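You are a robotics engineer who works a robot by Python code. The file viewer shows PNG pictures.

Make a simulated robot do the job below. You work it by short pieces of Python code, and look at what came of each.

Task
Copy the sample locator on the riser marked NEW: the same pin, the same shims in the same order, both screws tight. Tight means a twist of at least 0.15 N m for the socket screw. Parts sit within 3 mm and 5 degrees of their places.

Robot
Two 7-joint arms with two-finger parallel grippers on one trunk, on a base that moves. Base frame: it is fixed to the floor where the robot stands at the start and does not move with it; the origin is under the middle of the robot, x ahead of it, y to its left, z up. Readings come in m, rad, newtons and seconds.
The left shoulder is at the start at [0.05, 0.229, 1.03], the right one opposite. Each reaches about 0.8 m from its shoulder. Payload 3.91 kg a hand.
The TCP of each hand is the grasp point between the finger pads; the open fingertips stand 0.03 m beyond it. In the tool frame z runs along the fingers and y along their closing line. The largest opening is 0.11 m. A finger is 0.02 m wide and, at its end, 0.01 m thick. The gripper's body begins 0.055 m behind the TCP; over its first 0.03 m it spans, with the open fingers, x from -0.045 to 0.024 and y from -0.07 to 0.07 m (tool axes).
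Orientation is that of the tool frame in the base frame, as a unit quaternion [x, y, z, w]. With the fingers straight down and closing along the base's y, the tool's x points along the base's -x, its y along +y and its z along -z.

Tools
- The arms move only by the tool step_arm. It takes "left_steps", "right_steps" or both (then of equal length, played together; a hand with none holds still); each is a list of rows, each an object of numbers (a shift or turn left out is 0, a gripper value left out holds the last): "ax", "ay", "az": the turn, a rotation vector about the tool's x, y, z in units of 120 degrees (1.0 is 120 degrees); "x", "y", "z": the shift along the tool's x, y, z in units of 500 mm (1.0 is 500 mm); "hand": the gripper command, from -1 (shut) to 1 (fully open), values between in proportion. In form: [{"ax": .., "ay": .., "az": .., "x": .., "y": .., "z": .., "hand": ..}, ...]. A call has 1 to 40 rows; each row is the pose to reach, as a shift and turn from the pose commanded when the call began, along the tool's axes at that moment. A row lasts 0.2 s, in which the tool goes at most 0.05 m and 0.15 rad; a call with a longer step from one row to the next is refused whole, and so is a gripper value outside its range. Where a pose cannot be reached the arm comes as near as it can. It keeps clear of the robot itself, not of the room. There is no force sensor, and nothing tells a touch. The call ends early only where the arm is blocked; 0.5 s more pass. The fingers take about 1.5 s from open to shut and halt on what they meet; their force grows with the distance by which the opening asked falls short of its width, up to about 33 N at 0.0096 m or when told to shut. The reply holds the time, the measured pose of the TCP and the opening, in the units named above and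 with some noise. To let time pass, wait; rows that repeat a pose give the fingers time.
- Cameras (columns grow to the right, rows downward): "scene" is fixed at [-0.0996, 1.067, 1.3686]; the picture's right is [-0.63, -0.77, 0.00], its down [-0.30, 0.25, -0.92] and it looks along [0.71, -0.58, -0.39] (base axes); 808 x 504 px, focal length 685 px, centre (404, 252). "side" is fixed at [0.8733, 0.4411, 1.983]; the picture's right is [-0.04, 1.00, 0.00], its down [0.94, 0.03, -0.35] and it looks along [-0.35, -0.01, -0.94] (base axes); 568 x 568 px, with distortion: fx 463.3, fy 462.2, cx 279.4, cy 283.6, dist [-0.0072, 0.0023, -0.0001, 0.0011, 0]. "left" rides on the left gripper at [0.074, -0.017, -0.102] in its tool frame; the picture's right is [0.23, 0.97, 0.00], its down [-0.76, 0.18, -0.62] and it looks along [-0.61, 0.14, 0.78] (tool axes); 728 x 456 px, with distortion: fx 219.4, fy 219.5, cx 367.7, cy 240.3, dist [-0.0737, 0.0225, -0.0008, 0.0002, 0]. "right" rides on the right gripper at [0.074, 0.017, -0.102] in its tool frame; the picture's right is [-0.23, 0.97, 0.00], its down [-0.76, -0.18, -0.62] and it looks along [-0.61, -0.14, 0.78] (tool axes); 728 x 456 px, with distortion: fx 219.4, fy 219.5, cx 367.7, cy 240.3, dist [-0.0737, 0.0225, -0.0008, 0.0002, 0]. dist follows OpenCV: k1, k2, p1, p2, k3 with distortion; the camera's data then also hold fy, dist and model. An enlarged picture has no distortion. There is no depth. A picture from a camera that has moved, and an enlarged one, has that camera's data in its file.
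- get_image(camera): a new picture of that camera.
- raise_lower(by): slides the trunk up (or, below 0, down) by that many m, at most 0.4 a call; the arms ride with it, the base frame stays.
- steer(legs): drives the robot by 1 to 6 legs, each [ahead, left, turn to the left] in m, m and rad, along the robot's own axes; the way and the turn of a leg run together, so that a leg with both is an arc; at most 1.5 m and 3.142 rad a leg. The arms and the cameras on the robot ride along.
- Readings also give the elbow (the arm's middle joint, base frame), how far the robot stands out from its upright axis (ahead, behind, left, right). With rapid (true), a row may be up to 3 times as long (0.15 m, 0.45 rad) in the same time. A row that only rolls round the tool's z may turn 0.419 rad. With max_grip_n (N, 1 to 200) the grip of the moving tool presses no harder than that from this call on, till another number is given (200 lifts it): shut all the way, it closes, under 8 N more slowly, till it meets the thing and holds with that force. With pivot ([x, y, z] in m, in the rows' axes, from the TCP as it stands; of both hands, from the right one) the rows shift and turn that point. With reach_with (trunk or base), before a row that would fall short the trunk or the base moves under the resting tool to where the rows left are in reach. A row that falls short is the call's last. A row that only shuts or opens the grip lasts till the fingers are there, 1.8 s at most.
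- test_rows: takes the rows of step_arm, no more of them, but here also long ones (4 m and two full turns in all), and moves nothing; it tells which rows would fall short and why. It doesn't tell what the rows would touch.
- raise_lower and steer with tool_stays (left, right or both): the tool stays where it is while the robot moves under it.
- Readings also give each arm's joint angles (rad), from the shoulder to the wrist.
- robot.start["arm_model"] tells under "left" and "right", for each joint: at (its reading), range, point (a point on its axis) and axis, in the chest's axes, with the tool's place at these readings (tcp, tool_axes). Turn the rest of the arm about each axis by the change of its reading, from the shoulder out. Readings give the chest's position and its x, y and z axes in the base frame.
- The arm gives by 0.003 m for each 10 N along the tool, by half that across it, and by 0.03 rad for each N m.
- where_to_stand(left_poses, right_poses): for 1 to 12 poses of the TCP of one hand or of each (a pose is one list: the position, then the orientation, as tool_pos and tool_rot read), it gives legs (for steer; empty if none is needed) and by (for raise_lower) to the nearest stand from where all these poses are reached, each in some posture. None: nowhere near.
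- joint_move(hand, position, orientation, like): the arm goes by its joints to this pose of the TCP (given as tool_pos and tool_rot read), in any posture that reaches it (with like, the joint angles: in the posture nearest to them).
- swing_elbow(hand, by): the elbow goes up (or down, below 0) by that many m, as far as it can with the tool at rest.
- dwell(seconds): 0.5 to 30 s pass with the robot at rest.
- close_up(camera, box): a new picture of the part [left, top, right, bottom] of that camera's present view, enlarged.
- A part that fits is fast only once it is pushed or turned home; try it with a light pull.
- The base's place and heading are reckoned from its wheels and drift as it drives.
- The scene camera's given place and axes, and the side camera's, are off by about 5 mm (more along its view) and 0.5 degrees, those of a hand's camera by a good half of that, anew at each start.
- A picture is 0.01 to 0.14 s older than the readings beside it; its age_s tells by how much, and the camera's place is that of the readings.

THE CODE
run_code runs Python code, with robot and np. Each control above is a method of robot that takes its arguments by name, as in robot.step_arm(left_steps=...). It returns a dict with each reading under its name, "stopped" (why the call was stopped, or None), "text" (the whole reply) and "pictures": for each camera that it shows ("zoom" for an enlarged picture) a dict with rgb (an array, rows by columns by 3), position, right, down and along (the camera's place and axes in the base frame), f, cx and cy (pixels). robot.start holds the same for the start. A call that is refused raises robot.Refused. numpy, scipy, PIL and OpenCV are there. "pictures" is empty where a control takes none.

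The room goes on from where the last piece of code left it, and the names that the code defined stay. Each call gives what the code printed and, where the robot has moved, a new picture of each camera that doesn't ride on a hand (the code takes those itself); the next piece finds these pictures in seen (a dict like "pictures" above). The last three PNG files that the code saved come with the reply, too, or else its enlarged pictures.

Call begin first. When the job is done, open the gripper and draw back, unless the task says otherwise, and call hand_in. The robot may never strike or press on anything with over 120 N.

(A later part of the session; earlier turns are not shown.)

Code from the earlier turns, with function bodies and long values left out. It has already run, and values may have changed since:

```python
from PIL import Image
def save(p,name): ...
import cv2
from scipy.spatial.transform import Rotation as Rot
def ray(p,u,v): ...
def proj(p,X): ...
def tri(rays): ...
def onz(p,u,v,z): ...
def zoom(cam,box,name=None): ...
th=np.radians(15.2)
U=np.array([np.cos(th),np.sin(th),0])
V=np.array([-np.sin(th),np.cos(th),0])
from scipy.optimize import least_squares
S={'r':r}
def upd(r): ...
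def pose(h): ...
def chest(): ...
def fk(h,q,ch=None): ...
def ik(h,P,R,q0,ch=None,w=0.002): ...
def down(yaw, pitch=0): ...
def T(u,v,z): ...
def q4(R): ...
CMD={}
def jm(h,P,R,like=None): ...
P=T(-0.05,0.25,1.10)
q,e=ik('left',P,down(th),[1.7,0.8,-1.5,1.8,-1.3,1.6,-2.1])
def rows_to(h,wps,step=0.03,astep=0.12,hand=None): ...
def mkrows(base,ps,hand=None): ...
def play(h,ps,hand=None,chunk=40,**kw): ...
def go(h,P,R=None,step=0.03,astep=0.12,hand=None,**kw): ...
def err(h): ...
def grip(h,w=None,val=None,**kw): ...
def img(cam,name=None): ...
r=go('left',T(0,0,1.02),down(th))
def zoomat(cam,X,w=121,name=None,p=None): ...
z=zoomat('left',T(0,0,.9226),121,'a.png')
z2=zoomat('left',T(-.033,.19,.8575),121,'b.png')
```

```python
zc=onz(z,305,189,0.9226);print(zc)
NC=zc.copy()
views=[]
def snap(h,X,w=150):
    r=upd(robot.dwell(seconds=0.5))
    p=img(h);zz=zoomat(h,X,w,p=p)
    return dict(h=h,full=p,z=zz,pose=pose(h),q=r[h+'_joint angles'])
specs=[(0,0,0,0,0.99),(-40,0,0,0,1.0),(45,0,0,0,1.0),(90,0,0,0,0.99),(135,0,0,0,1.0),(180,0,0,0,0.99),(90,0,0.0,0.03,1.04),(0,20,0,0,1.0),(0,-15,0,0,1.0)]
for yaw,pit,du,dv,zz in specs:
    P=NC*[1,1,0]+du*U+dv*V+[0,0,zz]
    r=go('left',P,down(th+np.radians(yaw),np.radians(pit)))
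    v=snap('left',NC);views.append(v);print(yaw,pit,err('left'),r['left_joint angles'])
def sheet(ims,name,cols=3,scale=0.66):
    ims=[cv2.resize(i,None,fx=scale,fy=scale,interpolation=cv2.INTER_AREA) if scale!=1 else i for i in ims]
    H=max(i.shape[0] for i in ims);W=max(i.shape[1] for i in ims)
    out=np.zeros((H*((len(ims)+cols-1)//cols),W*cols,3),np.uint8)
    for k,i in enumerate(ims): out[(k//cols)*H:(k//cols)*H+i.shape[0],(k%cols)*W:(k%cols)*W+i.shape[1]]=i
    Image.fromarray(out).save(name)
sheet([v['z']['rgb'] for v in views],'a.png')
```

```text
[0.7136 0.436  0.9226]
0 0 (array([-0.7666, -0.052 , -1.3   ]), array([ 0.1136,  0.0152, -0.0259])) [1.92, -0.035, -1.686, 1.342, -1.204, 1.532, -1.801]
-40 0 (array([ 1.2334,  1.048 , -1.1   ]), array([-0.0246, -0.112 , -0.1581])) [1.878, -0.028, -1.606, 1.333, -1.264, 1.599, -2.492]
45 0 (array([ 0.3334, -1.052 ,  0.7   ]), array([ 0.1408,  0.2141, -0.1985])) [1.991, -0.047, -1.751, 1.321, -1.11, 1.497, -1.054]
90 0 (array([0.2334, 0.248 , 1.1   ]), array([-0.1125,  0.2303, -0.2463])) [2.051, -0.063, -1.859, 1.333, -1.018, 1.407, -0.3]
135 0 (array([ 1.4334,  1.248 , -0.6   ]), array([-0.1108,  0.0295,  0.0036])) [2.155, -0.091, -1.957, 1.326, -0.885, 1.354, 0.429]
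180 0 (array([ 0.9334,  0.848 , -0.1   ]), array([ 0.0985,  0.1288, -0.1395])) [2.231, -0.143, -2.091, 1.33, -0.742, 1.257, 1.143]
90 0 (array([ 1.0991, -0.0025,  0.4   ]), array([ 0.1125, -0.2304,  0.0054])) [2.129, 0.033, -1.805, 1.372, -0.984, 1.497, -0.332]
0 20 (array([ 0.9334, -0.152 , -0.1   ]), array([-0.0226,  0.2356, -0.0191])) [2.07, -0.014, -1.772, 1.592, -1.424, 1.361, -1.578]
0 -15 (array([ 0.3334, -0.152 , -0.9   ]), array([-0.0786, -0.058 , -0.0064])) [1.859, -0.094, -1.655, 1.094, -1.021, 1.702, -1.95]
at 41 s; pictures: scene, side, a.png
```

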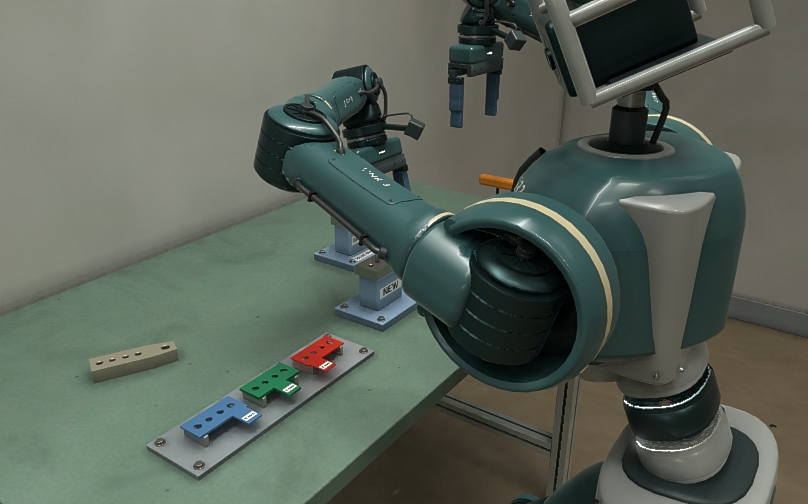

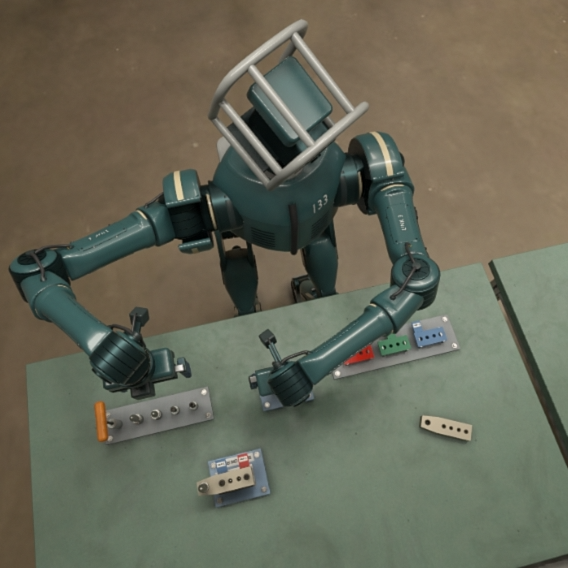

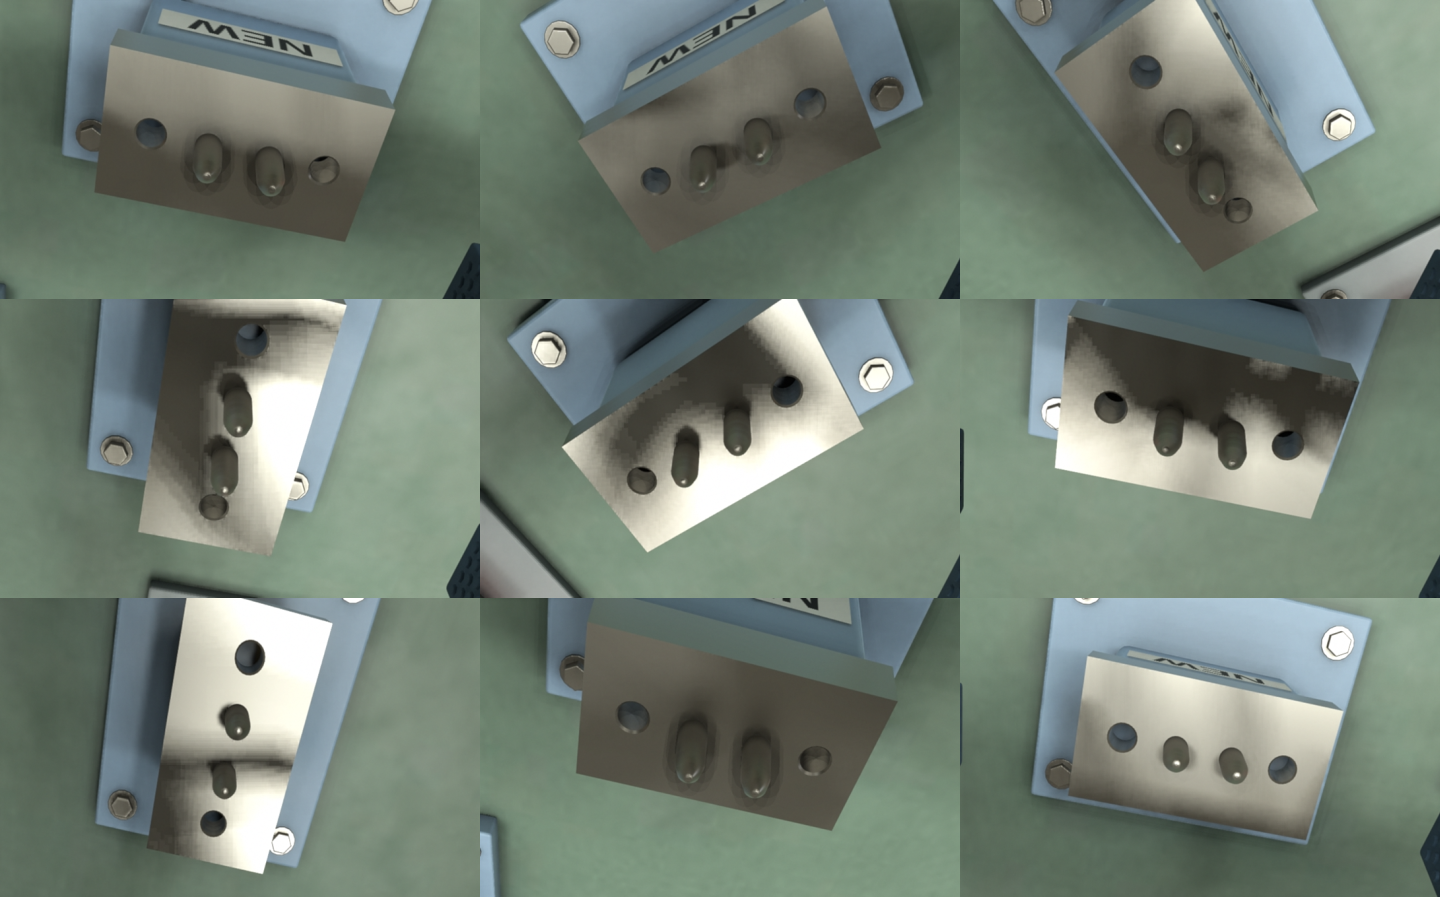

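```python
# keys: nm near -v, np near +v, fp far +v, fm far -v, hm, hp
obs=[dict(nm=(110,44),np=(394,109),fp=(346,241),fm=(95,192),hm=(151,134),hp=(324,170)),
dict(nm=(579,141),np=(828,7),fp=(881,147),fm=(654,252),hm=(656,180),hp=(810,103)),
dict(np=(1318,211),fp=(1204,271),fm=(1056,73),hm=(1146,71),hp=(1238,210)),
dict(np=(271,556),fp=(138,532),hm=(252,340),hp=(213,507)),
dict(np=(647,552),fp=(562,447),nm=(863,428),hm=(787,391),hp=(642,480)),
dict(np=(1055,467),nm=(1311,519),fm=(1359,380),fp=(1069,317),hm=(1288,445),hp=(1110,407)),
dict(np=(263,874),fp=(146,848),nm=(332,623),hm=(250,657),hp=(213,824)),
dict(nm=(588,622),np=(897,702),fp=(832,831),fm=(576,773),hm=(633,717),hp=(815,761)),
dict(nm=(1087,657),np=(1342,711),fp=(1306,839),fm=(1069,795),hm=(1122,737),hp=(1282,769))]
print(views[0]['z']['rgb'].shape)
def untile(k,uv,cols=3,W=480,H=299,s=0.66): return ((uv[0]-(k%cols)*W)/s,(uv[1]-(k//cols)*H)/s)
def corr(p,c):
    A=np.stack([p['right'],p['down'],p['along']],1).astype(float)
    u_,_,vt=np.linalg.svd(A);A=u_@vt
    B=A@Rot.from_rotvec(c[3:6]).as_matrix()
    q=dict(p);q['position']=np.array(p['position'])+A@c[:3];q['right'],q['down'],q['along']=B.T
    return q
def frame(x,y,z,yaw):
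    R=Rot.from_euler('z',yaw).as_matrix();o=np.array([x,y,z])
    return lambda pts:np.atleast_2d(pts)@R.T+o
def rmodel(m):
    F=frame(*m[:4]);a,b,d,e=m[4:8]
    L=dict(nm=(-a,-b,0),np=(-a,b,0),fp=(a,b,0),fm=(a,-b,0),hm=(0,-d+e,0),hp=(0,d+e,0))
    return {k:F(v)[0] for k,v in L.items()}
def res(x,views=views,obs=obs):
    M=rmodel(x[6:]);out=[]
    for k,(v,o) in enumerate(zip(views,obs)):
        p=corr(v['z'],x[:6])
        for n,uv in o.items(): out+=list(proj(p,M[n])[0]-untile(k,uv))
    return np.r_[out,x[:3]/0.003,x[3:6]/0.006]
x0=np.r_[np.zeros(6),NC,th,0.021,0.038,0.0256,0]
s=least_squares(res,x0,x_scale=0.001);print(s.x,np.sqrt(np.mean(s.fun**2)));print(np.round(s.fun,1))
J=s.jac;print(np.sqrt(np.diag(np.linalg.inv(J.T@J)))*1000)
```

```text
(453, 728, 3)
[-0.0007 -0.0047 -0.0032 -0.0199  0.0024 -0.0009  0.716   0.438   0.9095  0.2779  0.0214  0.0389  0.0255 -0.0002] 3.839936892405347
[ 7.  -6.1  7.4 -6.5  2.6 -7.6  5.1 -7.7  3.2 -8.1  4.8 -7.   0.8  4.  -0.2  5.2  1.1  4.7  1.4  3.8 -0.1  6.3  1.4  6.7 -2.7  0.3 -2.3  1.2 -3.1
  4.7 -2.8  5.1 -2.1  2.3 -1.7  6.   1.   6.9 -1.3 11.8  0.6  8.3  3.4 -8.   3.  -7.1  2.2 -6.4  3.6 -7.8  2.6 -6.4 -1.3  1.6 -2.2 -1.9 -0.9  3.1
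 -3.9 -1.   0.3  0.5 -0.3  1.7 -0.6 -0.5  1.7  1.1  0.2  3.5  0.4  1.7  1.1  0.6 -3.9 -0.5  1.5 -0.9 -1.3 -1.4 -2.6 -0.4 -5.3  0.1 -1.1 -0.1 -1.2
 -1.5 -2.2 -1.4 -4.  -1.6 -2.4 -0.6 -3.4 -0.4 -2.8 -0.9 -0.2 -1.6 -1.1 -3.3  0.4 -0.1]
[0.421  0.5834 0.5231 2.5433 2.0255 1.4921 0.0334 0.0393 0.423  1.8087 0.0933 0.1445 0.1047 0.0579]
at 41 s; pictures: none, as the robot has not moved
```

```python
def camA(p):
    A=np.stack([p['right'],p['down'],p['along']],1).astype(float);u_,_,vt=np.linalg.svd(A);return u_@vt
mt=[];mr=[]
for v in views:
    P,R=v['pose'];mt.append(R.T@(v['z']['position']-P));mr.append(R.T@camA(v['z']))
print(np.array(mt)*1000)
MT={'left':np.mean(mt,0)};MR={'left':Rot.from_matrix(np.array(mr)).mean().as_matrix()}
print(MR['left'])
def recam(p,P,R,h):
    q=dict(p);q['position']=P+R@MT[h];q['right'],q['down'],q['along']=(R@MR[h]).T;return q
for v,(yaw,pit,du,dv,zz) in zip(views,specs):
    v['cmd']=(NC*[1,1,0]+du*U+dv*V+[0,0,zz],down(th+np.radians(yaw),np.radians(pit)))
vc=[dict(z=recam(v['z'],*v['cmd'],'left')) for v in views]
s2=least_squares(res,x0,x_scale=0.001,args=(vc,));print(s2.x,np.sqrt(np.mean(s2.fun**2)));print(np.round(s2.fun,1))
for v in views:
    P,R,_=fk('left',v['q']);print((P-v['pose'][0])*1000,(v['pose'][0]-v['cmd'][0])*1000,np.degrees(Rot.from_matrix(R@v['pose'][1].T).as_rotvec()))
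```

```text
[[  71.4685  -19.6718 -104.3581]
 [  73.5841  -19.4055 -102.0523]
 [  74.0992  -18.5515 -102.3037]
 [  76.9095  -19.404  -101.3208]
 [  74.0391  -15.0837 -104.3913]
 [  73.9928  -14.5492 -102.0951]
 [  76.4925  -17.977  -101.9863]
 [  73.5501  -18.5997 -101.3592]
 [  72.7031  -18.6452 -103.7143]]
[[ 0.2279 -0.7613 -0.607 ]
 [ 0.9737  0.1788  0.1414]
 [ 0.0009 -0.6232  0.782 ]]
[ 0.0008 -0.0011 -0.006  -0.0068 -0.0023 -0.0016  0.7143  0.4392  0.9089  0.2777  0.0218  0.0397  0.026  -0.0001] 1.6872360466346763
[ 2.4 -1.3  3.3 -1.9  0.1 -2.1  1.3 -2.8  0.2 -3.2  1.5 -2.1  3.2 -2.2  0.5 -1.7  2.  -1.4  2.8 -1.2  2.4  0.   2.5  0.1  0.1  0.6 -0.4  1.7 -0.9
  0.3  0.1  2.4  0.3  2.  -1.8  0.5  0.4 -0.4 -1.3  1.9  0.3  1.2 -0.3  1.3 -0.8  2.4 -1.4  2.6 -1.2  2.  -1.2  3.   2.5 -0.5  0.5 -2.4  1.8  2.6
  1.2 -2.8  2.2 -0.6  3.5 -0.3 -0.6 -1.2  1.4  0.2 -0.2 -0.2 -0.2 -0.3  0.8 -0.6 -3.   1.  -0.5 -0.6 -1.2 -0.7 -1.   0.3 -3.4  1.1 -1.6  0.4 -1.9
 -0.  -2.5 -0.1 -3.5  0.3 -3.1  1.  -3.   1.2 -2.8  0.6  0.3 -0.4 -2.  -1.1 -0.4 -0.3]
[-0.155  -1.2217  1.8063] [-0.7666 -0.052  -1.3   ] [-0.0035 -0.0843 -0.0733]
[-0.857  -0.7502  0.8337] [ 1.2334  1.048  -1.1   ] [-0.0365 -0.0451  0.013 ]
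[ 0.5621  0.3307 -0.3697] [ 0.3334 -1.052   0.7   ] [-0.0775 -0.0589  0.0571]
[ 0.9558 -0.797  -0.8523] [0.2334 0.248  1.1   ] [ 0.019  -0.0421  0.1123]
[-0.7283 -2.0409  2.9971] [ 1.4334  1.248  -0.6   ] [ 0.21   -0.1795 -0.1064]
[ 0.1132 -1.6717  0.7755] [ 0.9334  0.848  -0.1   ] [0.0605 0.0131 0.0002]
[-0.9877 -1.4214  1.0516] [ 1.0991 -0.0025  0.4   ] [-0.0637  0.0547 -0.1226]
[-0.5144 -1.4592  0.7877] [ 0.9334 -0.152  -0.1   ] [-0.0113 -0.2554 -0.0415]
[-0.0929 -0.9689  0.5802] [ 0.3334 -0.152  -0.9   ] [-0.0169 -0.1048  0.0129]
at 41 s; pictures: none, as the robot has not moved
```

```python
MT['left']=np.array([0.074,-0.017,-0.102])
for name,getp in [('cmd',lambda v:v['cmd']),('read',lambda v:v['pose']),('fk',lambda v:fk('left',v['q'])[:2]),('readpos+camrot',lambda v:(v['pose'][0],camA(v['z'])@MR['left'].T)),('cmdpos+camrot',lambda v:(v['cmd'][0],camA(v['z'])@MR['left'].T)),('fkpos+camrot',lambda v:(fk('left',v['q'])[0],camA(v['z'])@MR['left'].T))]:
    vc=[dict(z=recam(v['z'],*getp(v),'left')) for v in views]
    s2=least_squares(res,x0,x_scale=0.001,args=(vc,));print(name,s2.x,np.sqrt(np.mean(s2.fun**2)))
for v in views:
    P,R=v['cmd'];Rc=camA(v['z'])@MR['left'].T
    print((v['z']['position']-Rc@MT['left']-P)*1000,(v['pose'][0]-P)*1000,(fk('left',v['q'])[0]-P)*1000,np.degrees(Rot.from_matrix(Rc@R.T).as_rotvec()),(v['full']['position']-v['z']['position'])*1000)
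```

```text
cmd [-0.0001 -0.001  -0.0066 -0.0068 -0.0023 -0.0016  0.7143  0.4392  0.9089  0.2777  0.0218  0.0397  0.026  -0.0001] 1.6896615052758626
read [-0.0019  0.0006 -0.0072 -0.0047  0.004   0.0079  0.7148  0.4396  0.9097  0.2697  0.0217  0.0398  0.026  -0.    ] 2.7817109939442055
fk [ 0.0015  0.0003 -0.0068 -0.0035 -0.0102 -0.0001  0.7147  0.4384  0.9099  0.2709  0.0219  0.0399  0.026  -0.0001] 1.539757360158845
readpos+camrot [-0.0016  0.0007 -0.007  -0.0054  0.0038  0.0032  0.7149  0.4397  0.9104  0.2741  0.0217  0.0397  0.0259 -0.    ] 2.8485009651005533
cmdpos+camrot [-0.0013 -0.0014 -0.0056 -0.0074  0.0032 -0.0011  0.7143  0.4392  0.9091  0.2783  0.0217  0.0395  0.0258 -0.0001] 1.9666995322102379
fkpos+camrot [ 0.001   0.0004 -0.0064 -0.0032 -0.0077 -0.0019  0.7147  0.4384  0.91    0.2737  0.0218  0.0398  0.0259 -0.    ] 1.536936908336254
[ 2.6391 -1.8978  1.2528] [-0.7666 -0.052  -1.3   ] [-0.9216 -1.2737  0.5063] [ 0.1166 -0.1535  0.0339] [0. 0. 0.]
[ 0.7191 -1.0926 -0.9907] [ 1.2334  1.048  -1.1   ] [ 0.3764  0.2977 -0.2663] [ 0.0367 -0.1688 -0.0758] [0. 0. 0.]
[ 1.7367 -1.9953  0.9622] [ 0.3334 -1.052   0.7   ] [ 0.8955 -0.7213  0.3303] [ 0.1003  0.1693 -0.2211] [0. 0. 0.]
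[ 3.1894 -2.1304  0.3311] [0.2334 0.248  1.1   ] [ 1.1892 -0.549   0.2477] [-0.1943  0.2516 -0.1812] [0. 0. 0.]
[0.7711 0.1094 1.7305] [ 1.4334  1.248  -0.6   ] [ 0.7051 -0.7929  2.3971] [ 0.1237 -0.0927 -0.0924] [0. 0. 0.]
[ 1.7703 -1.4746 -0.1626] [ 0.9334  0.848  -0.1   ] [ 1.0467 -0.8237  0.6755] [ 0.0636 -0.0197 -0.2321] [0. 0. 0.]
[ 2.6359 -2.3606  0.2719] [ 1.0991 -0.0025  0.4   ] [ 0.1114 -1.4239  1.4516] [-0.0296 -0.1502 -0.0655] [0. 0. 0.]
[ 2.0739 -1.3337 -0.2908] [ 0.9334 -0.152  -0.1   ] [ 0.4191 -1.6112  0.6877] [0.0714 0.1228 0.0276] [0. 0. 0.]
[ 2.3828 -1.261   0.4258] [ 0.3334 -0.152  -0.9   ] [ 0.2406 -1.1209 -0.3198] [-0.0809 -0.0624  0.0478] [0. 0. 0.]
at 41 s; pictures: none, as the robot has not moved
```

```python
def avgpose(v,h):
    Pf,Rf,_=fk(h,v['q'])
    Rc=camA(v['z'])@MR[h].T
    return (v['cmd'][0]+Pf)/2,Rot.from_matrix(np.array([v['cmd'][1],Rf,Rc])).mean().as_matrix()
vc=[dict(z=recam(v['z'],*avgpose(v,'left'),'left')) for v in views]
s2=least_squares(res,x0,x_scale=0.001,args=(vc,));print(s2.x,np.sqrt(np.mean(s2.fun**2)))
CC={'left':s2.x[:6]}
def toolcam(p,h,c=None):
    return corr(recam(p,np.zeros(3),np.eye(3),h),CC[h] if c is None else c)
def draw(p,segs=(),pts=(),col=(255,255,0),im=None):
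    im=(p['rgb'] if im is None else im).copy()
    for sg in segs:
        q=proj(p,np.array(sg,float));cv2.polylines(im,[np.round(q*16).astype(np.int32)],False,col,1,cv2.LINE_AA,4)
    for X in pts:
        q=proj(p,np.array(X,float))[0];cv2.drawMarker(im,(int(round(q[0])),int(round(q[1]))),col,cv2.MARKER_CROSS,8,1)
    return im
def fingersegs(w):
    out=[]
    for sg in (-1,1):
        y0,y1=sg*w/2,sg*(w/2+0.01)
        out.append([(.01,y0,0),(.01,y0,.03),(.01,y1,.03),(.01,y1,0)]);out.append([(.01,y0,.03),(-.01,y0,.03),(-.01,y0,0)])
    return out
r=go('left',NC*[1,1,0]+0.09*V-0.06*U+[0,0,1.0],down(th))
fz=[]
for w in [0.11,0.03,0.0]:
    ww=grip('left',w);r=upd(robot.dwell(seconds=0.5));ww=r['left_grip_width'];print(ww)
    p=img('left');pt=toolcam(p,'left')
    u,v=proj(pt,[0,0,0.02])[0]
    hw=120 if w>0.05 else 60
    z=zoom('left',[int(u-hw),int(v-hw*.62),int(u+hw),int(v+hw*.62)]);fz.append((ww,z))
    Image.fromarray(draw(toolcam(z,'left'),fingersegs(ww))).save('f%d.png'%len(fz))
```

```text
[ 0.0004 -0.0002 -0.0062 -0.0043 -0.0048 -0.0011  0.7145  0.4388  0.9097  0.275   0.0218  0.0397  0.0259 -0.0001] 1.1414951577058376
0.11
0.0297
0.0
at 47 s; pictures: scene, side, f1.png, f2.png, f3.png
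```

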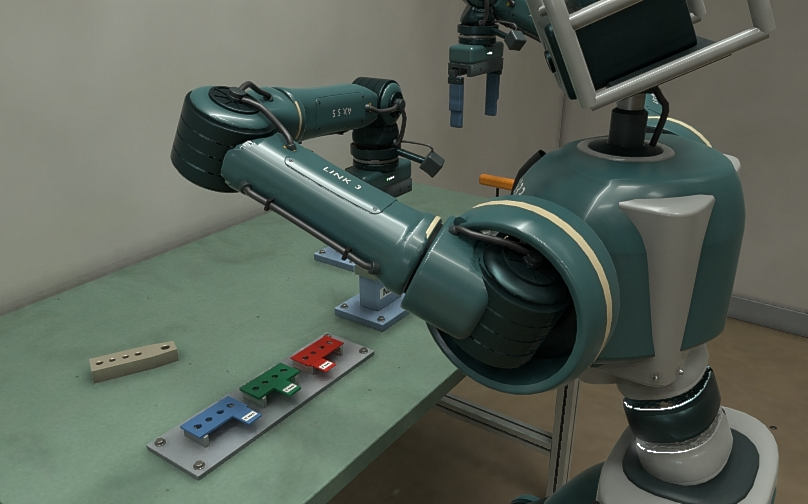

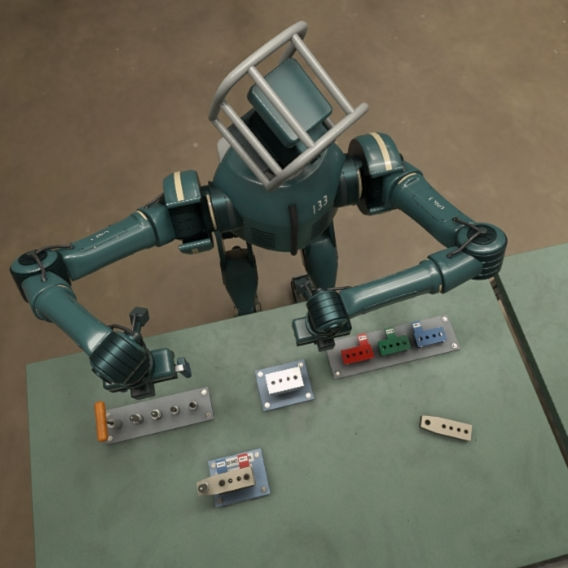

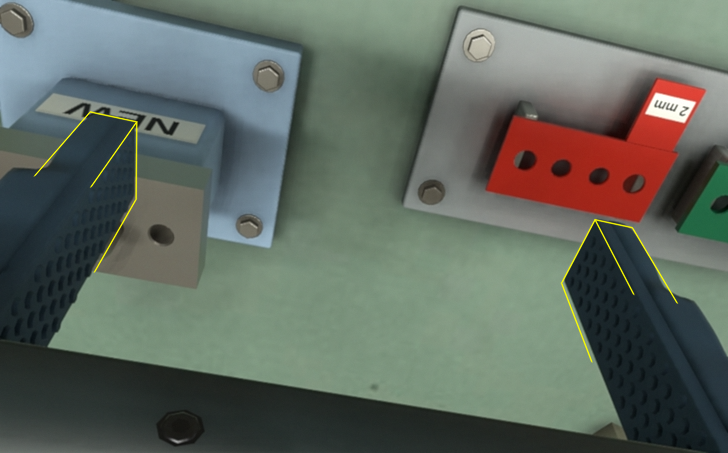

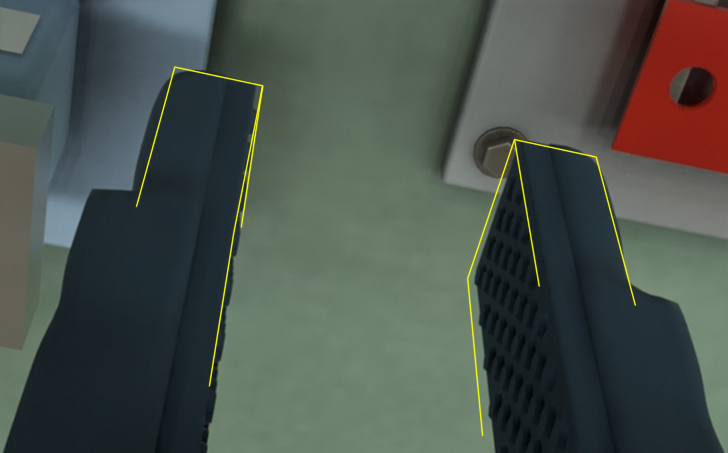

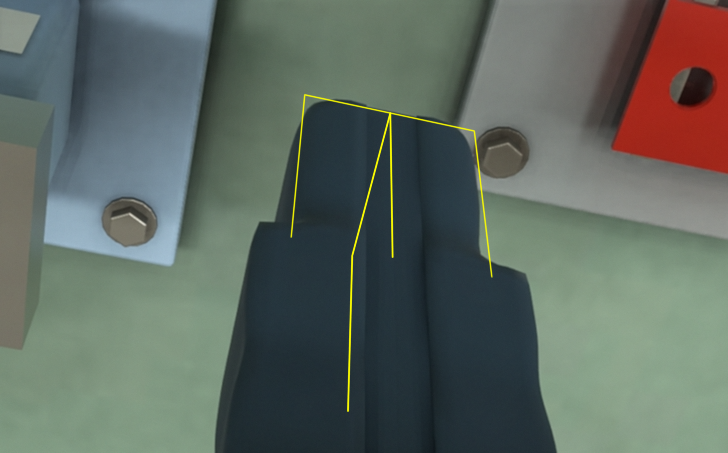

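```python
O=np.array([s2.x[6],s2.x[7],0]);ZR=s2.x[8];th=s2.x[9];U=np.array([np.cos(th),np.sin(th),0]);V=np.array([-np.sin(th),np.cos(th),0]);Z=np.array([0,0,1.])
def tc(X):
    X=np.asarray(X)-O;return np.array([X@U,X@V,X@Z]).T
def est(h,p=None):
    r=S['r'];Pf,Rf,_=fk(h,r[h+'_joint angles'])
    Rs=[CMD[h][1],Rf]+([camA(p)@MR[h].T] if p is not None else [])
    return (CMD[h][0]+Pf)/2,Rot.from_matrix(np.array(Rs)).mean().as_matrix()
def look(h,X,w=150,name=None,wait=True):
    if wait: upd(robot.dwell(seconds=0.5))
    p=img(h);P,R=est(h,p)
    pc=corr(recam(p,P,R,h),CC[h])
    z=zoomat(h,X,w,name,p=pc)
    zc=corr(recam(z,P,R,h),CC[h]);zc['tool']=(P,R);zc['cmd']=CMD[h];zc['h']=h
    return zc
def rect(p,u0,v0,z,hu=0.03,hv=0.05,s=8000,grid=True):
    # top view as the robot sees it: up = +u, left = +v
    H,W=int(2*hu*s),int(2*hv*s)
    jj,ii=np.meshgrid(np.arange(W),np.arange(H))
    uu=u0+hu-ii/s;vv=v0+hv-jj/s
    X=O+uu.reshape(-1,1)*U+vv.reshape(-1,1)*V+z*Z
    Xc=X-p['position'];d=Xc@p['along']
    mx=(Xc@p['right']/d*p['f']+p['cx']).reshape(H,W).astype(np.float32);my=(Xc@p['down']/d*p['f']+p['cy']).reshape(H,W).astype(np.float32)
    im=cv2.remap(p['rgb'],mx,my,cv2.INTER_CUBIC)
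    if grid:
        for k in range(int(np.ceil((u0-hu)*100)),int(np.floor((u0+hu)*100))+1):
            i=int(round((u0+hu-k/100)*s));cv2.line(im,(0,i),(8,i),(255,255,0),1);cv2.putText(im,str(k*10),(10,i+4),0,0.35,(255,255,0),1)
        for k in range(int(np.ceil((v0-hv)*100)),int(np.floor((v0+hv)*100))+1):
            j=int(round((v0+hv-k/100)*s));cv2.line(im,(j,0),(j,8),(255,255,0),1);cv2.putText(im,str(k*10),(j-10,20),0,0.35,(255,255,0),1)
    return im
grip('left',0.11)
Xr=T(-.033,.192,.845)
go('left',T(-.033,.192,.92),down(th));a=look('left',Xr,150,'a.png')
go('left',T(-.033,.192,.92),down(th+np.pi/2));b=look('left',Xr,180,'b.png')
```

```text
at 54 s; pictures: scene, side, a.png, b.png
```

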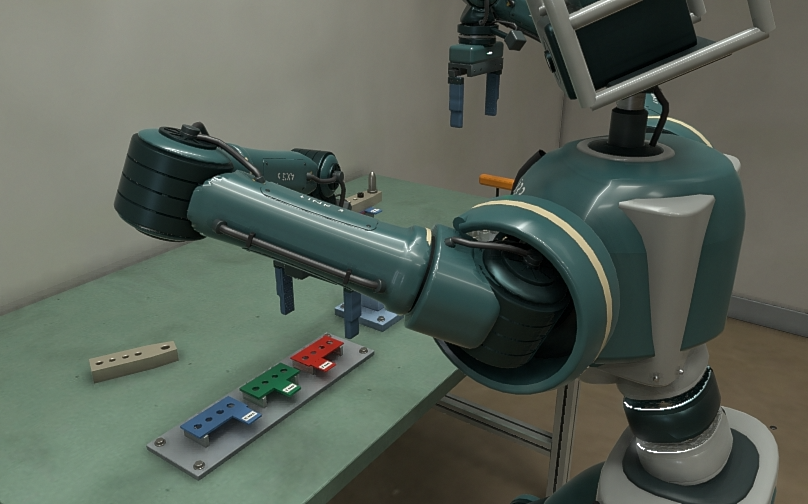

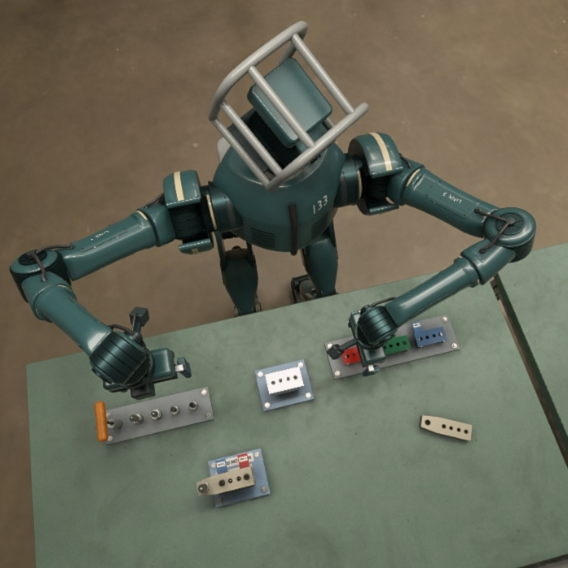

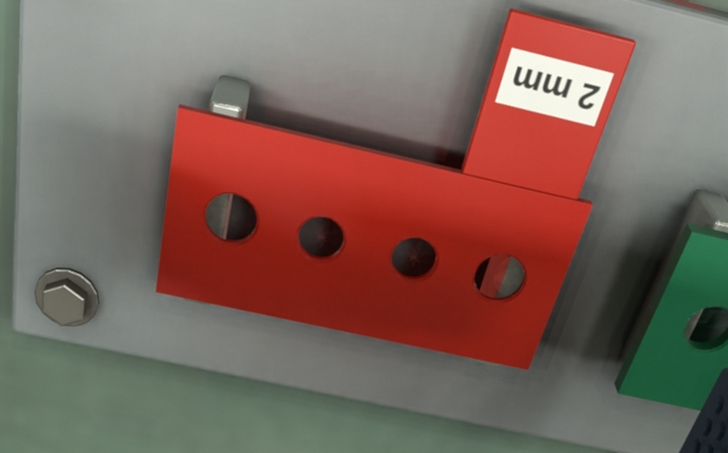

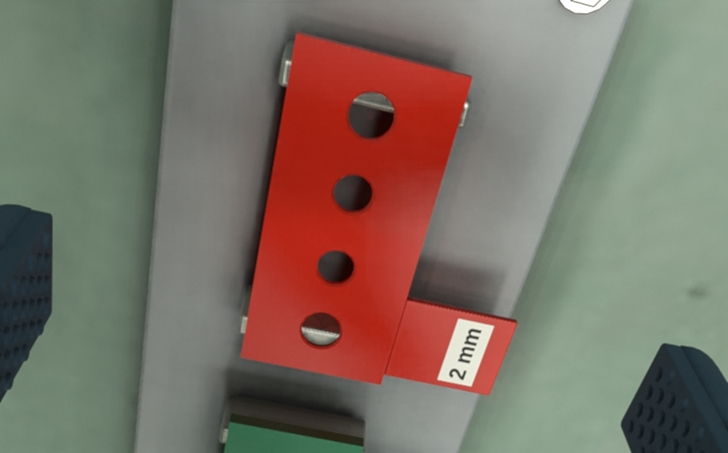

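```python
for n,ua,ub in [('nm',(178,107),(472,77)),('np',(591,203),(382,383)),('fp',(528,369),(241,358)),('fm',(157,292),(294,36)),('h1',(231,217),(372,115)),('h2',(321.5,238),(352,193)),('h3',(413.5,258),(335.5,267)),('h4',(499,277),(321,330)),('tab1',(511,12),(517,321)),('tab2',(635,42),(489,395))]:
    X,e=tri([ray(a,*ua),ray(b,*ub)]);print(n,tc(X)*1000,np.round(e[0]*1000,2))
print('lip',tc(onz(a,230,112,0.846))*1000)
print('tray',tc(tri([ray(a,13,330),ray(a,13,330)[:1]+(Z,)])[0]) if 0 else '')
```

```text
nm [-46.6672 155.8317 842.844 ] 0.13
np [-46.8458 232.0581 842.9988] 0.22
fp [-10.6101 232.3523 843.4565] 0.02
fm [-10.3104 156.2383 843.1502] 0.07
h1 [-28.7191 167.826  842.4778] 0.17
h2 [-28.3722 185.1826 842.168 ] 0.16
h3 [-28.5385 203.2147 842.4963] 0.11
h4 [-28.5862 220.3506 842.7351] 0.07
tab1 [-74.5411 207.399  842.449 ] 0.36
tab2 [-74.7821 229.1761 843.0334] 0.1
lip [-48.8954 165.0814 846.    ]
tray
at 54 s; pictures: none, as the robot has not moved
```

```python
R90=down(th+np.pi/2)
grip('left',0.052)
go('left',T(-.0286,.1931,.89),R90)
go('left',T(-.0286,.1931,.8675),R90,step=0.008)
c_=look('left',T(-.0286,.194,.843),180)
def rectsegs(u,v,z,hu,hv,yaw=0):
    F=frame(*T(u,v,z),th+yaw);return [F([(-hu,-hv,0),(-hu,hv,0),(hu,hv,0),(hu,-hv,0),(-hu,-hv,0)])]
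Image.fromarray(draw(c_,rectsegs(-.0286,.1941,.843,.018,.038))).save('a.png')
print(err('left'),tc(c_['tool'][0]))
zoom('scene',[270,300,380,390],'b.png');
```

```text
(array([0.6683, 1.2267, 0.8   ]), array([-0.0692, -0.0914, -0.0663])) [-0.0279  0.1933  0.8674]
at 58 s; pictures: scene, side, a.png, b.png
```

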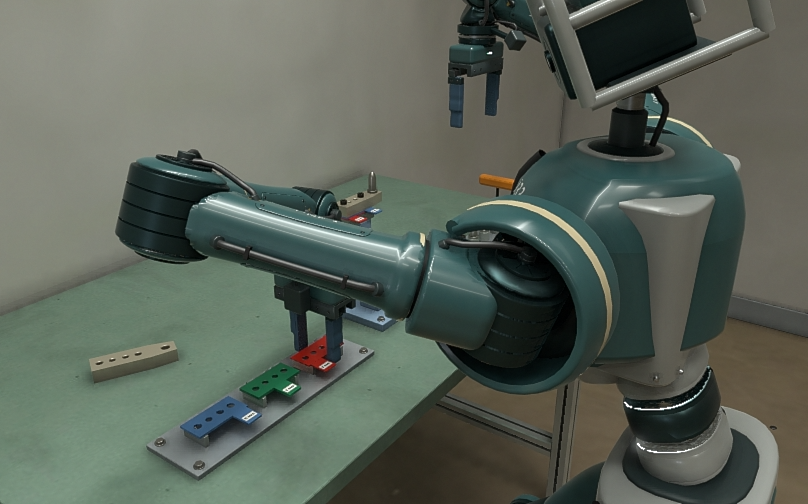

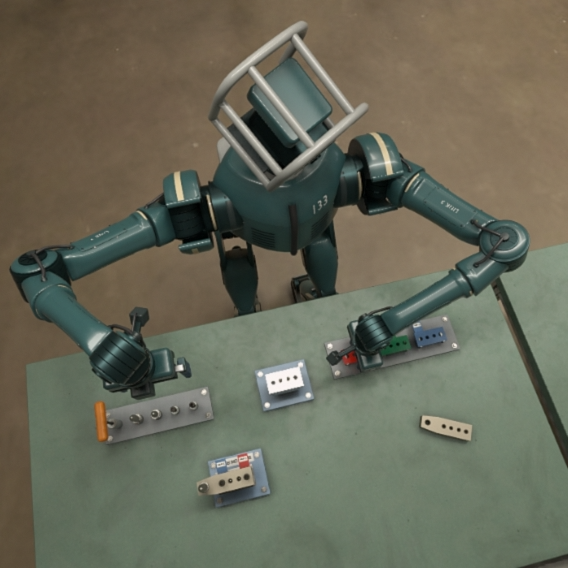

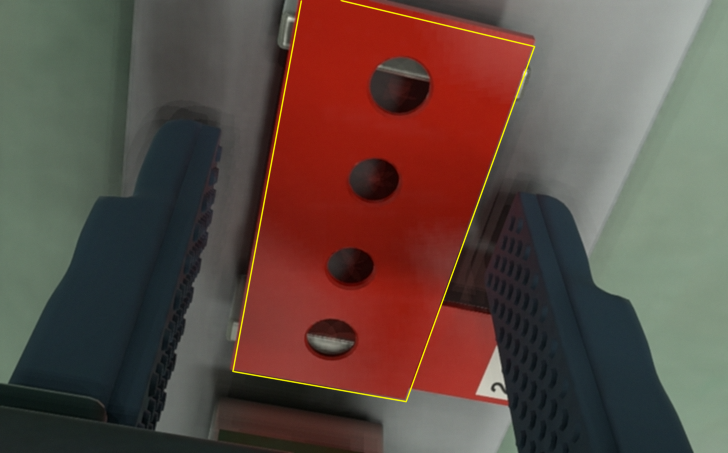

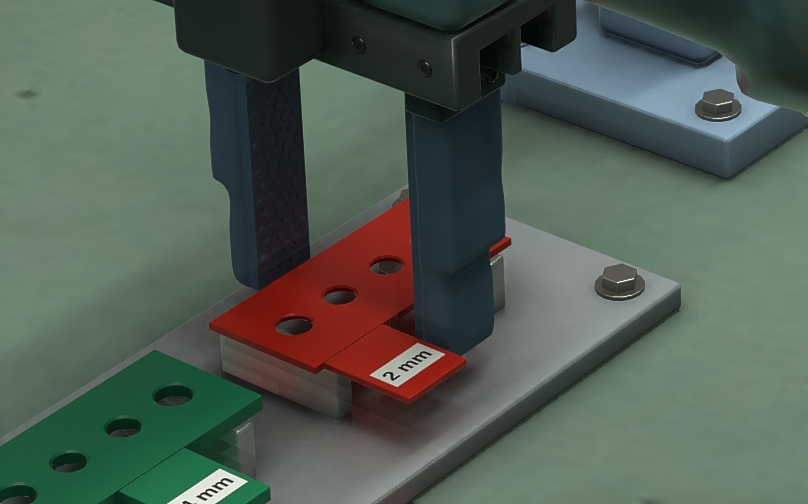

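```python
print(grip('left',val=-1,max_grip_n=15));r=upd(robot.dwell(seconds=0.7));print(r['left_grip_width'])
c1=look('left',T(-.0286,.190,.843),200)
go('left',T(-.0286,.1931,.885),R90,step=0.005)
go('left',T(-.0286,.1931,.93),R90,step=0.02)
c2=look('left',T(-.0286,.190,.843+.0625),200);print(S['r']['left_grip_width'])
Image.fromarray(draw(c1,rectsegs(-.0286,.1941,.843,.018,.038))).save('a.png')
save(c2,'b.png')
```

```text
0.0358
0.0358
0.0358
at 63 s; pictures: scene, side, a.png, b.png
```

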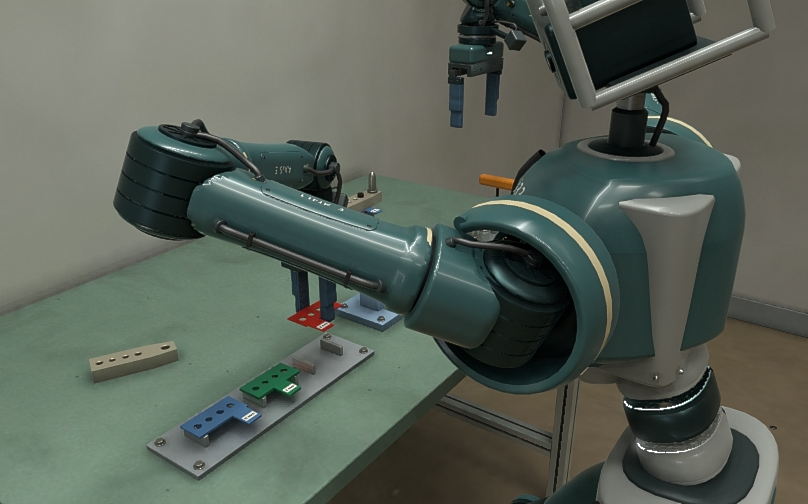

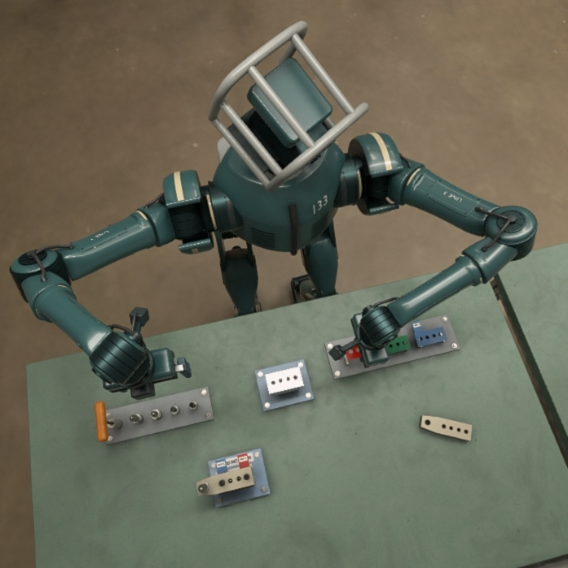

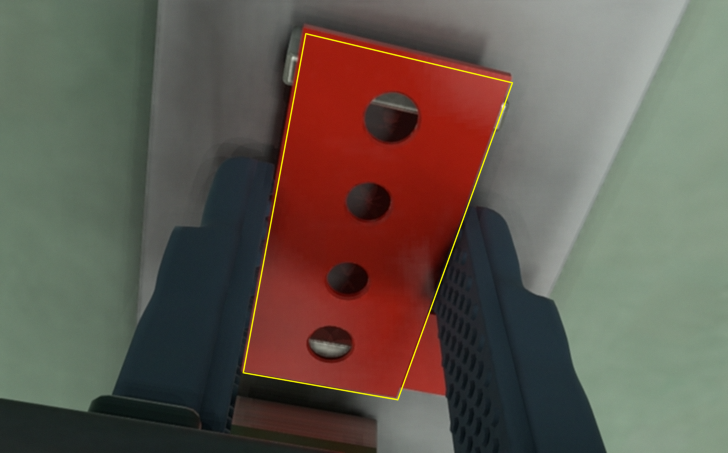

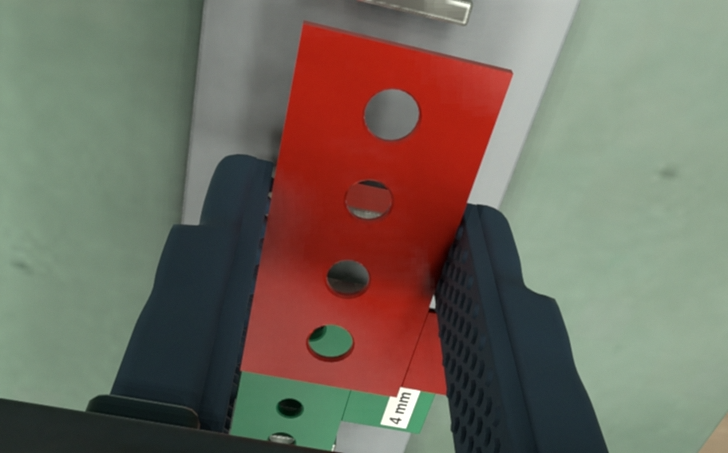

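```python
def fitpose(p,L,uv,x0,fixtilt=False):
    L=np.array(L,float);uv=np.array(uv,float)
    def f(x):
        R=Rot.from_rotvec([0 if fixtilt else x[3],0 if fixtilt else x[4],x[5]]).as_matrix()
        X=T(*x[:3])+(L@R.T)@np.array([U,V,Z])
        return np.r_[(proj(p,X)-uv).ravel(),x[3:5]*20]
    s=least_squares(f,np.r_[x0,0,0,0],x_scale=0.001);return s.x,np.sqrt(np.mean(s.fun**2))
L=[(.018,-.038,0),(-.018,-.038,0),(.018,.038,0),(0,-.026,0),(0,-.009,0),(0,.009,0),(0,.026,0)]
uv=[(303,24),(513,73),(241,370),(392,115.5),(369,200.5),(347.5,279),(330,343)]
for ft in (False,True):
    x,e=fitpose(c2,L,uv,[-.0286,.194,.905],ft);print(x,e,(x[:3]-tc(c2['tool'][0]))*1000)
go('left',T(-.0286,.1931,.99),R90)
go('left',T(0,-0.0008,.99),R90)
go('left',T(0,-0.0008,.962),R90,step=0.01)
c3=look('left',T(0,-.005,.925),200,'a.png');print(tc(c3['tool'][0]))
zoom('scene',[330,215,430,300],'b.png');zoom('side',[245,350,325,420],'c.png');
```

```text
[-0.028   0.1925  0.9058  0.0065 -0.008   0.0007] 0.48463834379588877 [ -0.3026  -0.172  -24.1133]
[-0.0279  0.1923  0.9061  0.      0.      0.0022] 0.5611053304949903 [ -0.2606  -0.3414 -23.7676]
[ 0.0015 -0.0012  0.9622]
at 67 s; pictures: scene, side, a.png, b.png, c.png
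```

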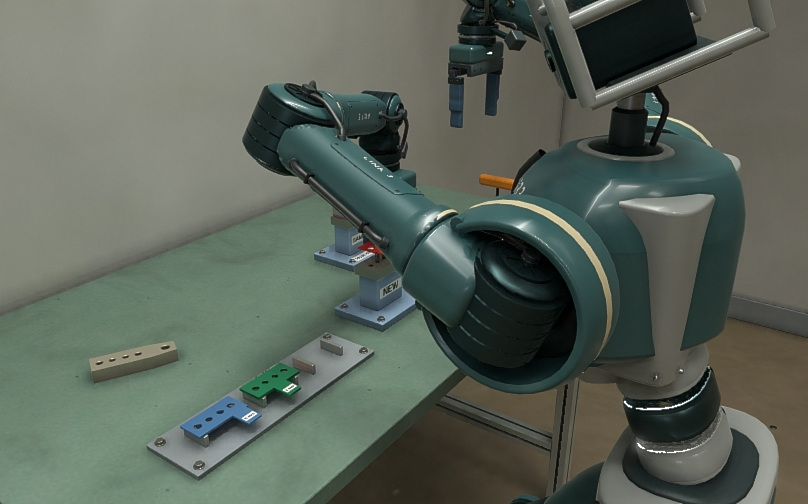

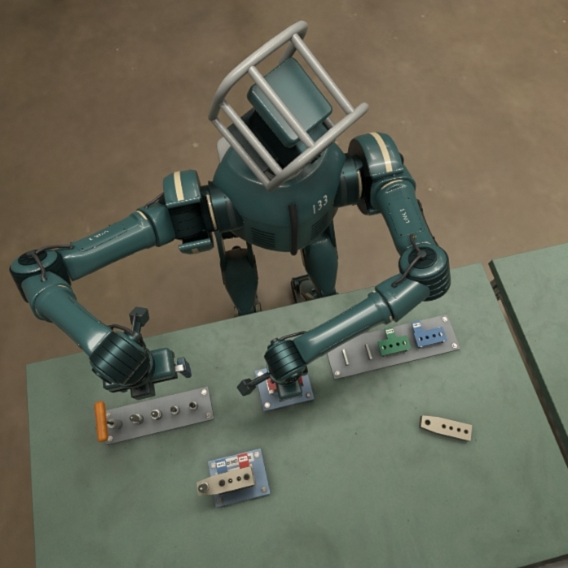

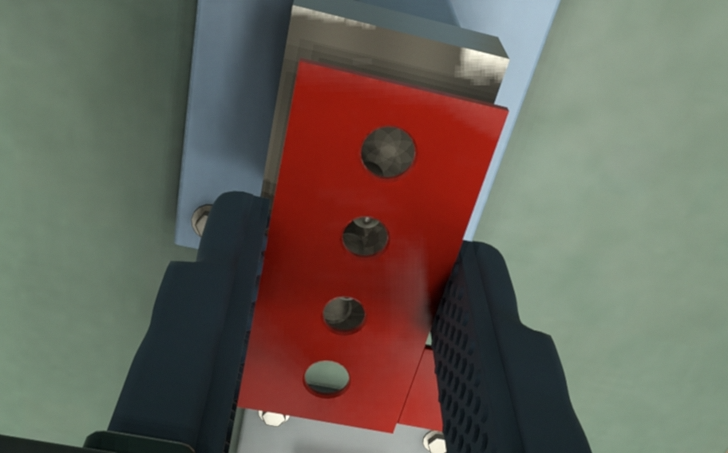

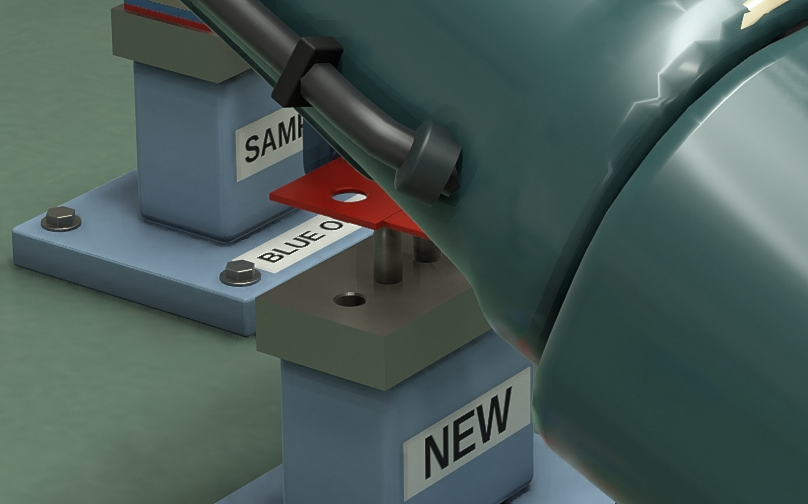

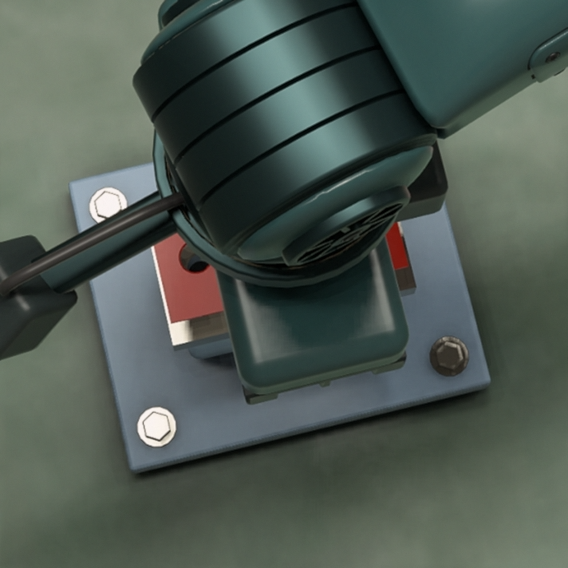

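```python
print(tc(onz(c3,292,5.5,ZR))*1000,tc(onz(c3,510,59,ZR))*1000)
uv=[(299,61),(509,110),(237,407),(388,152),(365.5,237),(344,315),(326.5,379)]
x,e=fitpose(c3,L,uv,[0,0,.938],False);print(x,e,(x[:3]-tc(c3['tool'][0]))*1000)
# dowel tips from the calibration views
vcs=[corr(v['z'],CC['left']) for v in vc]
print(tc(tri([ray(vcs[3],*untile(3,(237,436))),ray(vcs[4],*untile(4,(737,454))),ray(vcs[5],*untile(5,(1233,467))),ray(vcs[7],*untile(7,(688,783)))])[0])*1000)
ims=[rect(vcs[k],0,0,ZR,0.025,0.045) for k in (4,6,8,7)]
sheet(ims,'a.png',2,1)
```

```text
[ 22.5817 -40.3436 909.6626] [-21.1873 -40.4558 909.6626]
[ 0.0013 -0.0015  0.9383  0.0048 -0.0169  0.0001] 0.5210941673531004 [ -0.2242  -0.3552 -23.8536]
[ -0.2538  -8.7066 931.3463]
at 67 s; pictures: a.png
```

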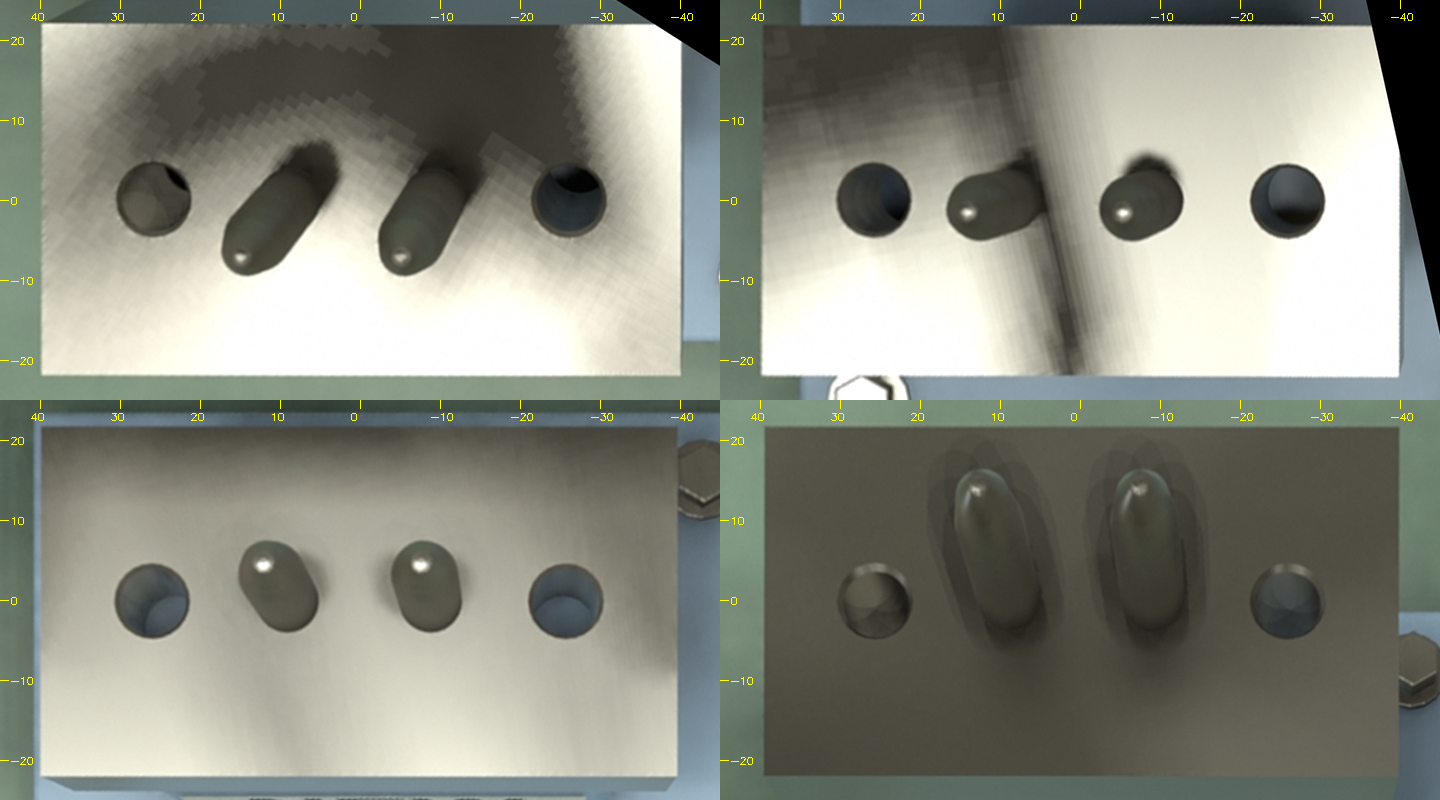

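```python
go('left',T(-0.0006,0.0002,.962),R90)
go('left',T(-0.0006,0.0002,.952),R90,step=0.003)
c3=look('left',T(0,-.008,.92),200,'a.png');print(tc(c3['tool'][0]),err('left'))
```

```text
[ 0.0003 -0.0002  0.9515] (array([ 0.6478, -0.6209, -0.5   ]), array([-0.0692, -0.0914, -0.0663]))
at 70 s; pictures: scene, side, a.png
```

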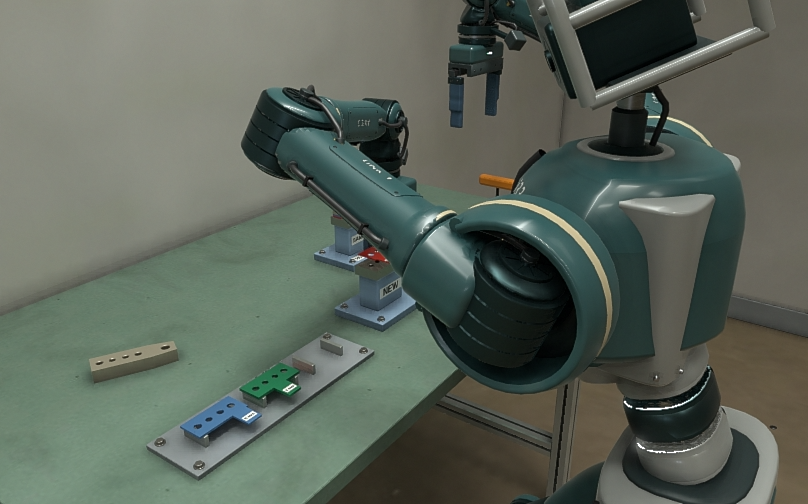

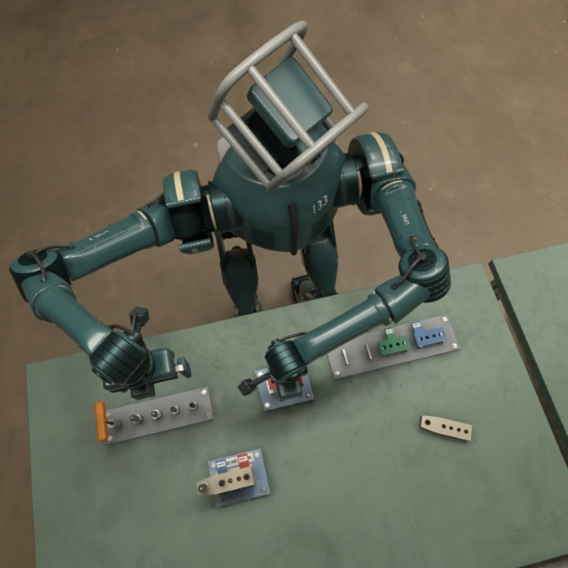

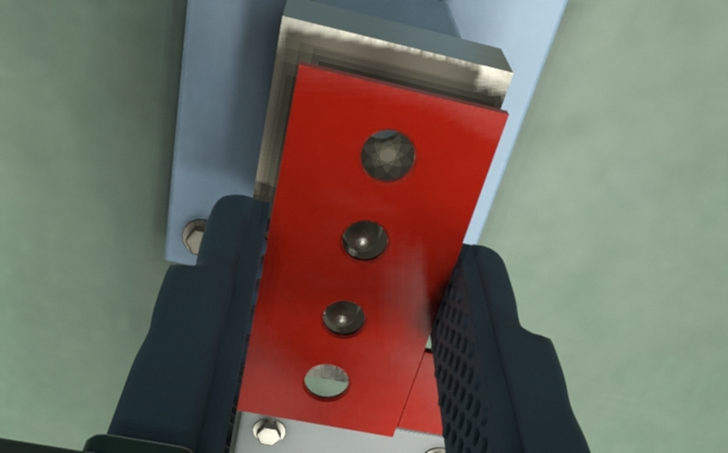

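```python
go('left',T(-0.0006,0.0002,.941),R90,step=0.002)
c3=look('left',T(0,-.008,.912),200,'a.png');print(tc(c3['tool'][0]),err('left'))
```

```text
[0.0006 0.0001 0.9411] (array([0.3478, 0.7791, 1.1   ]), array([ 0.1136, -0.2297, -0.0663]))
at 72 s; pictures: scene, side, a.png
```

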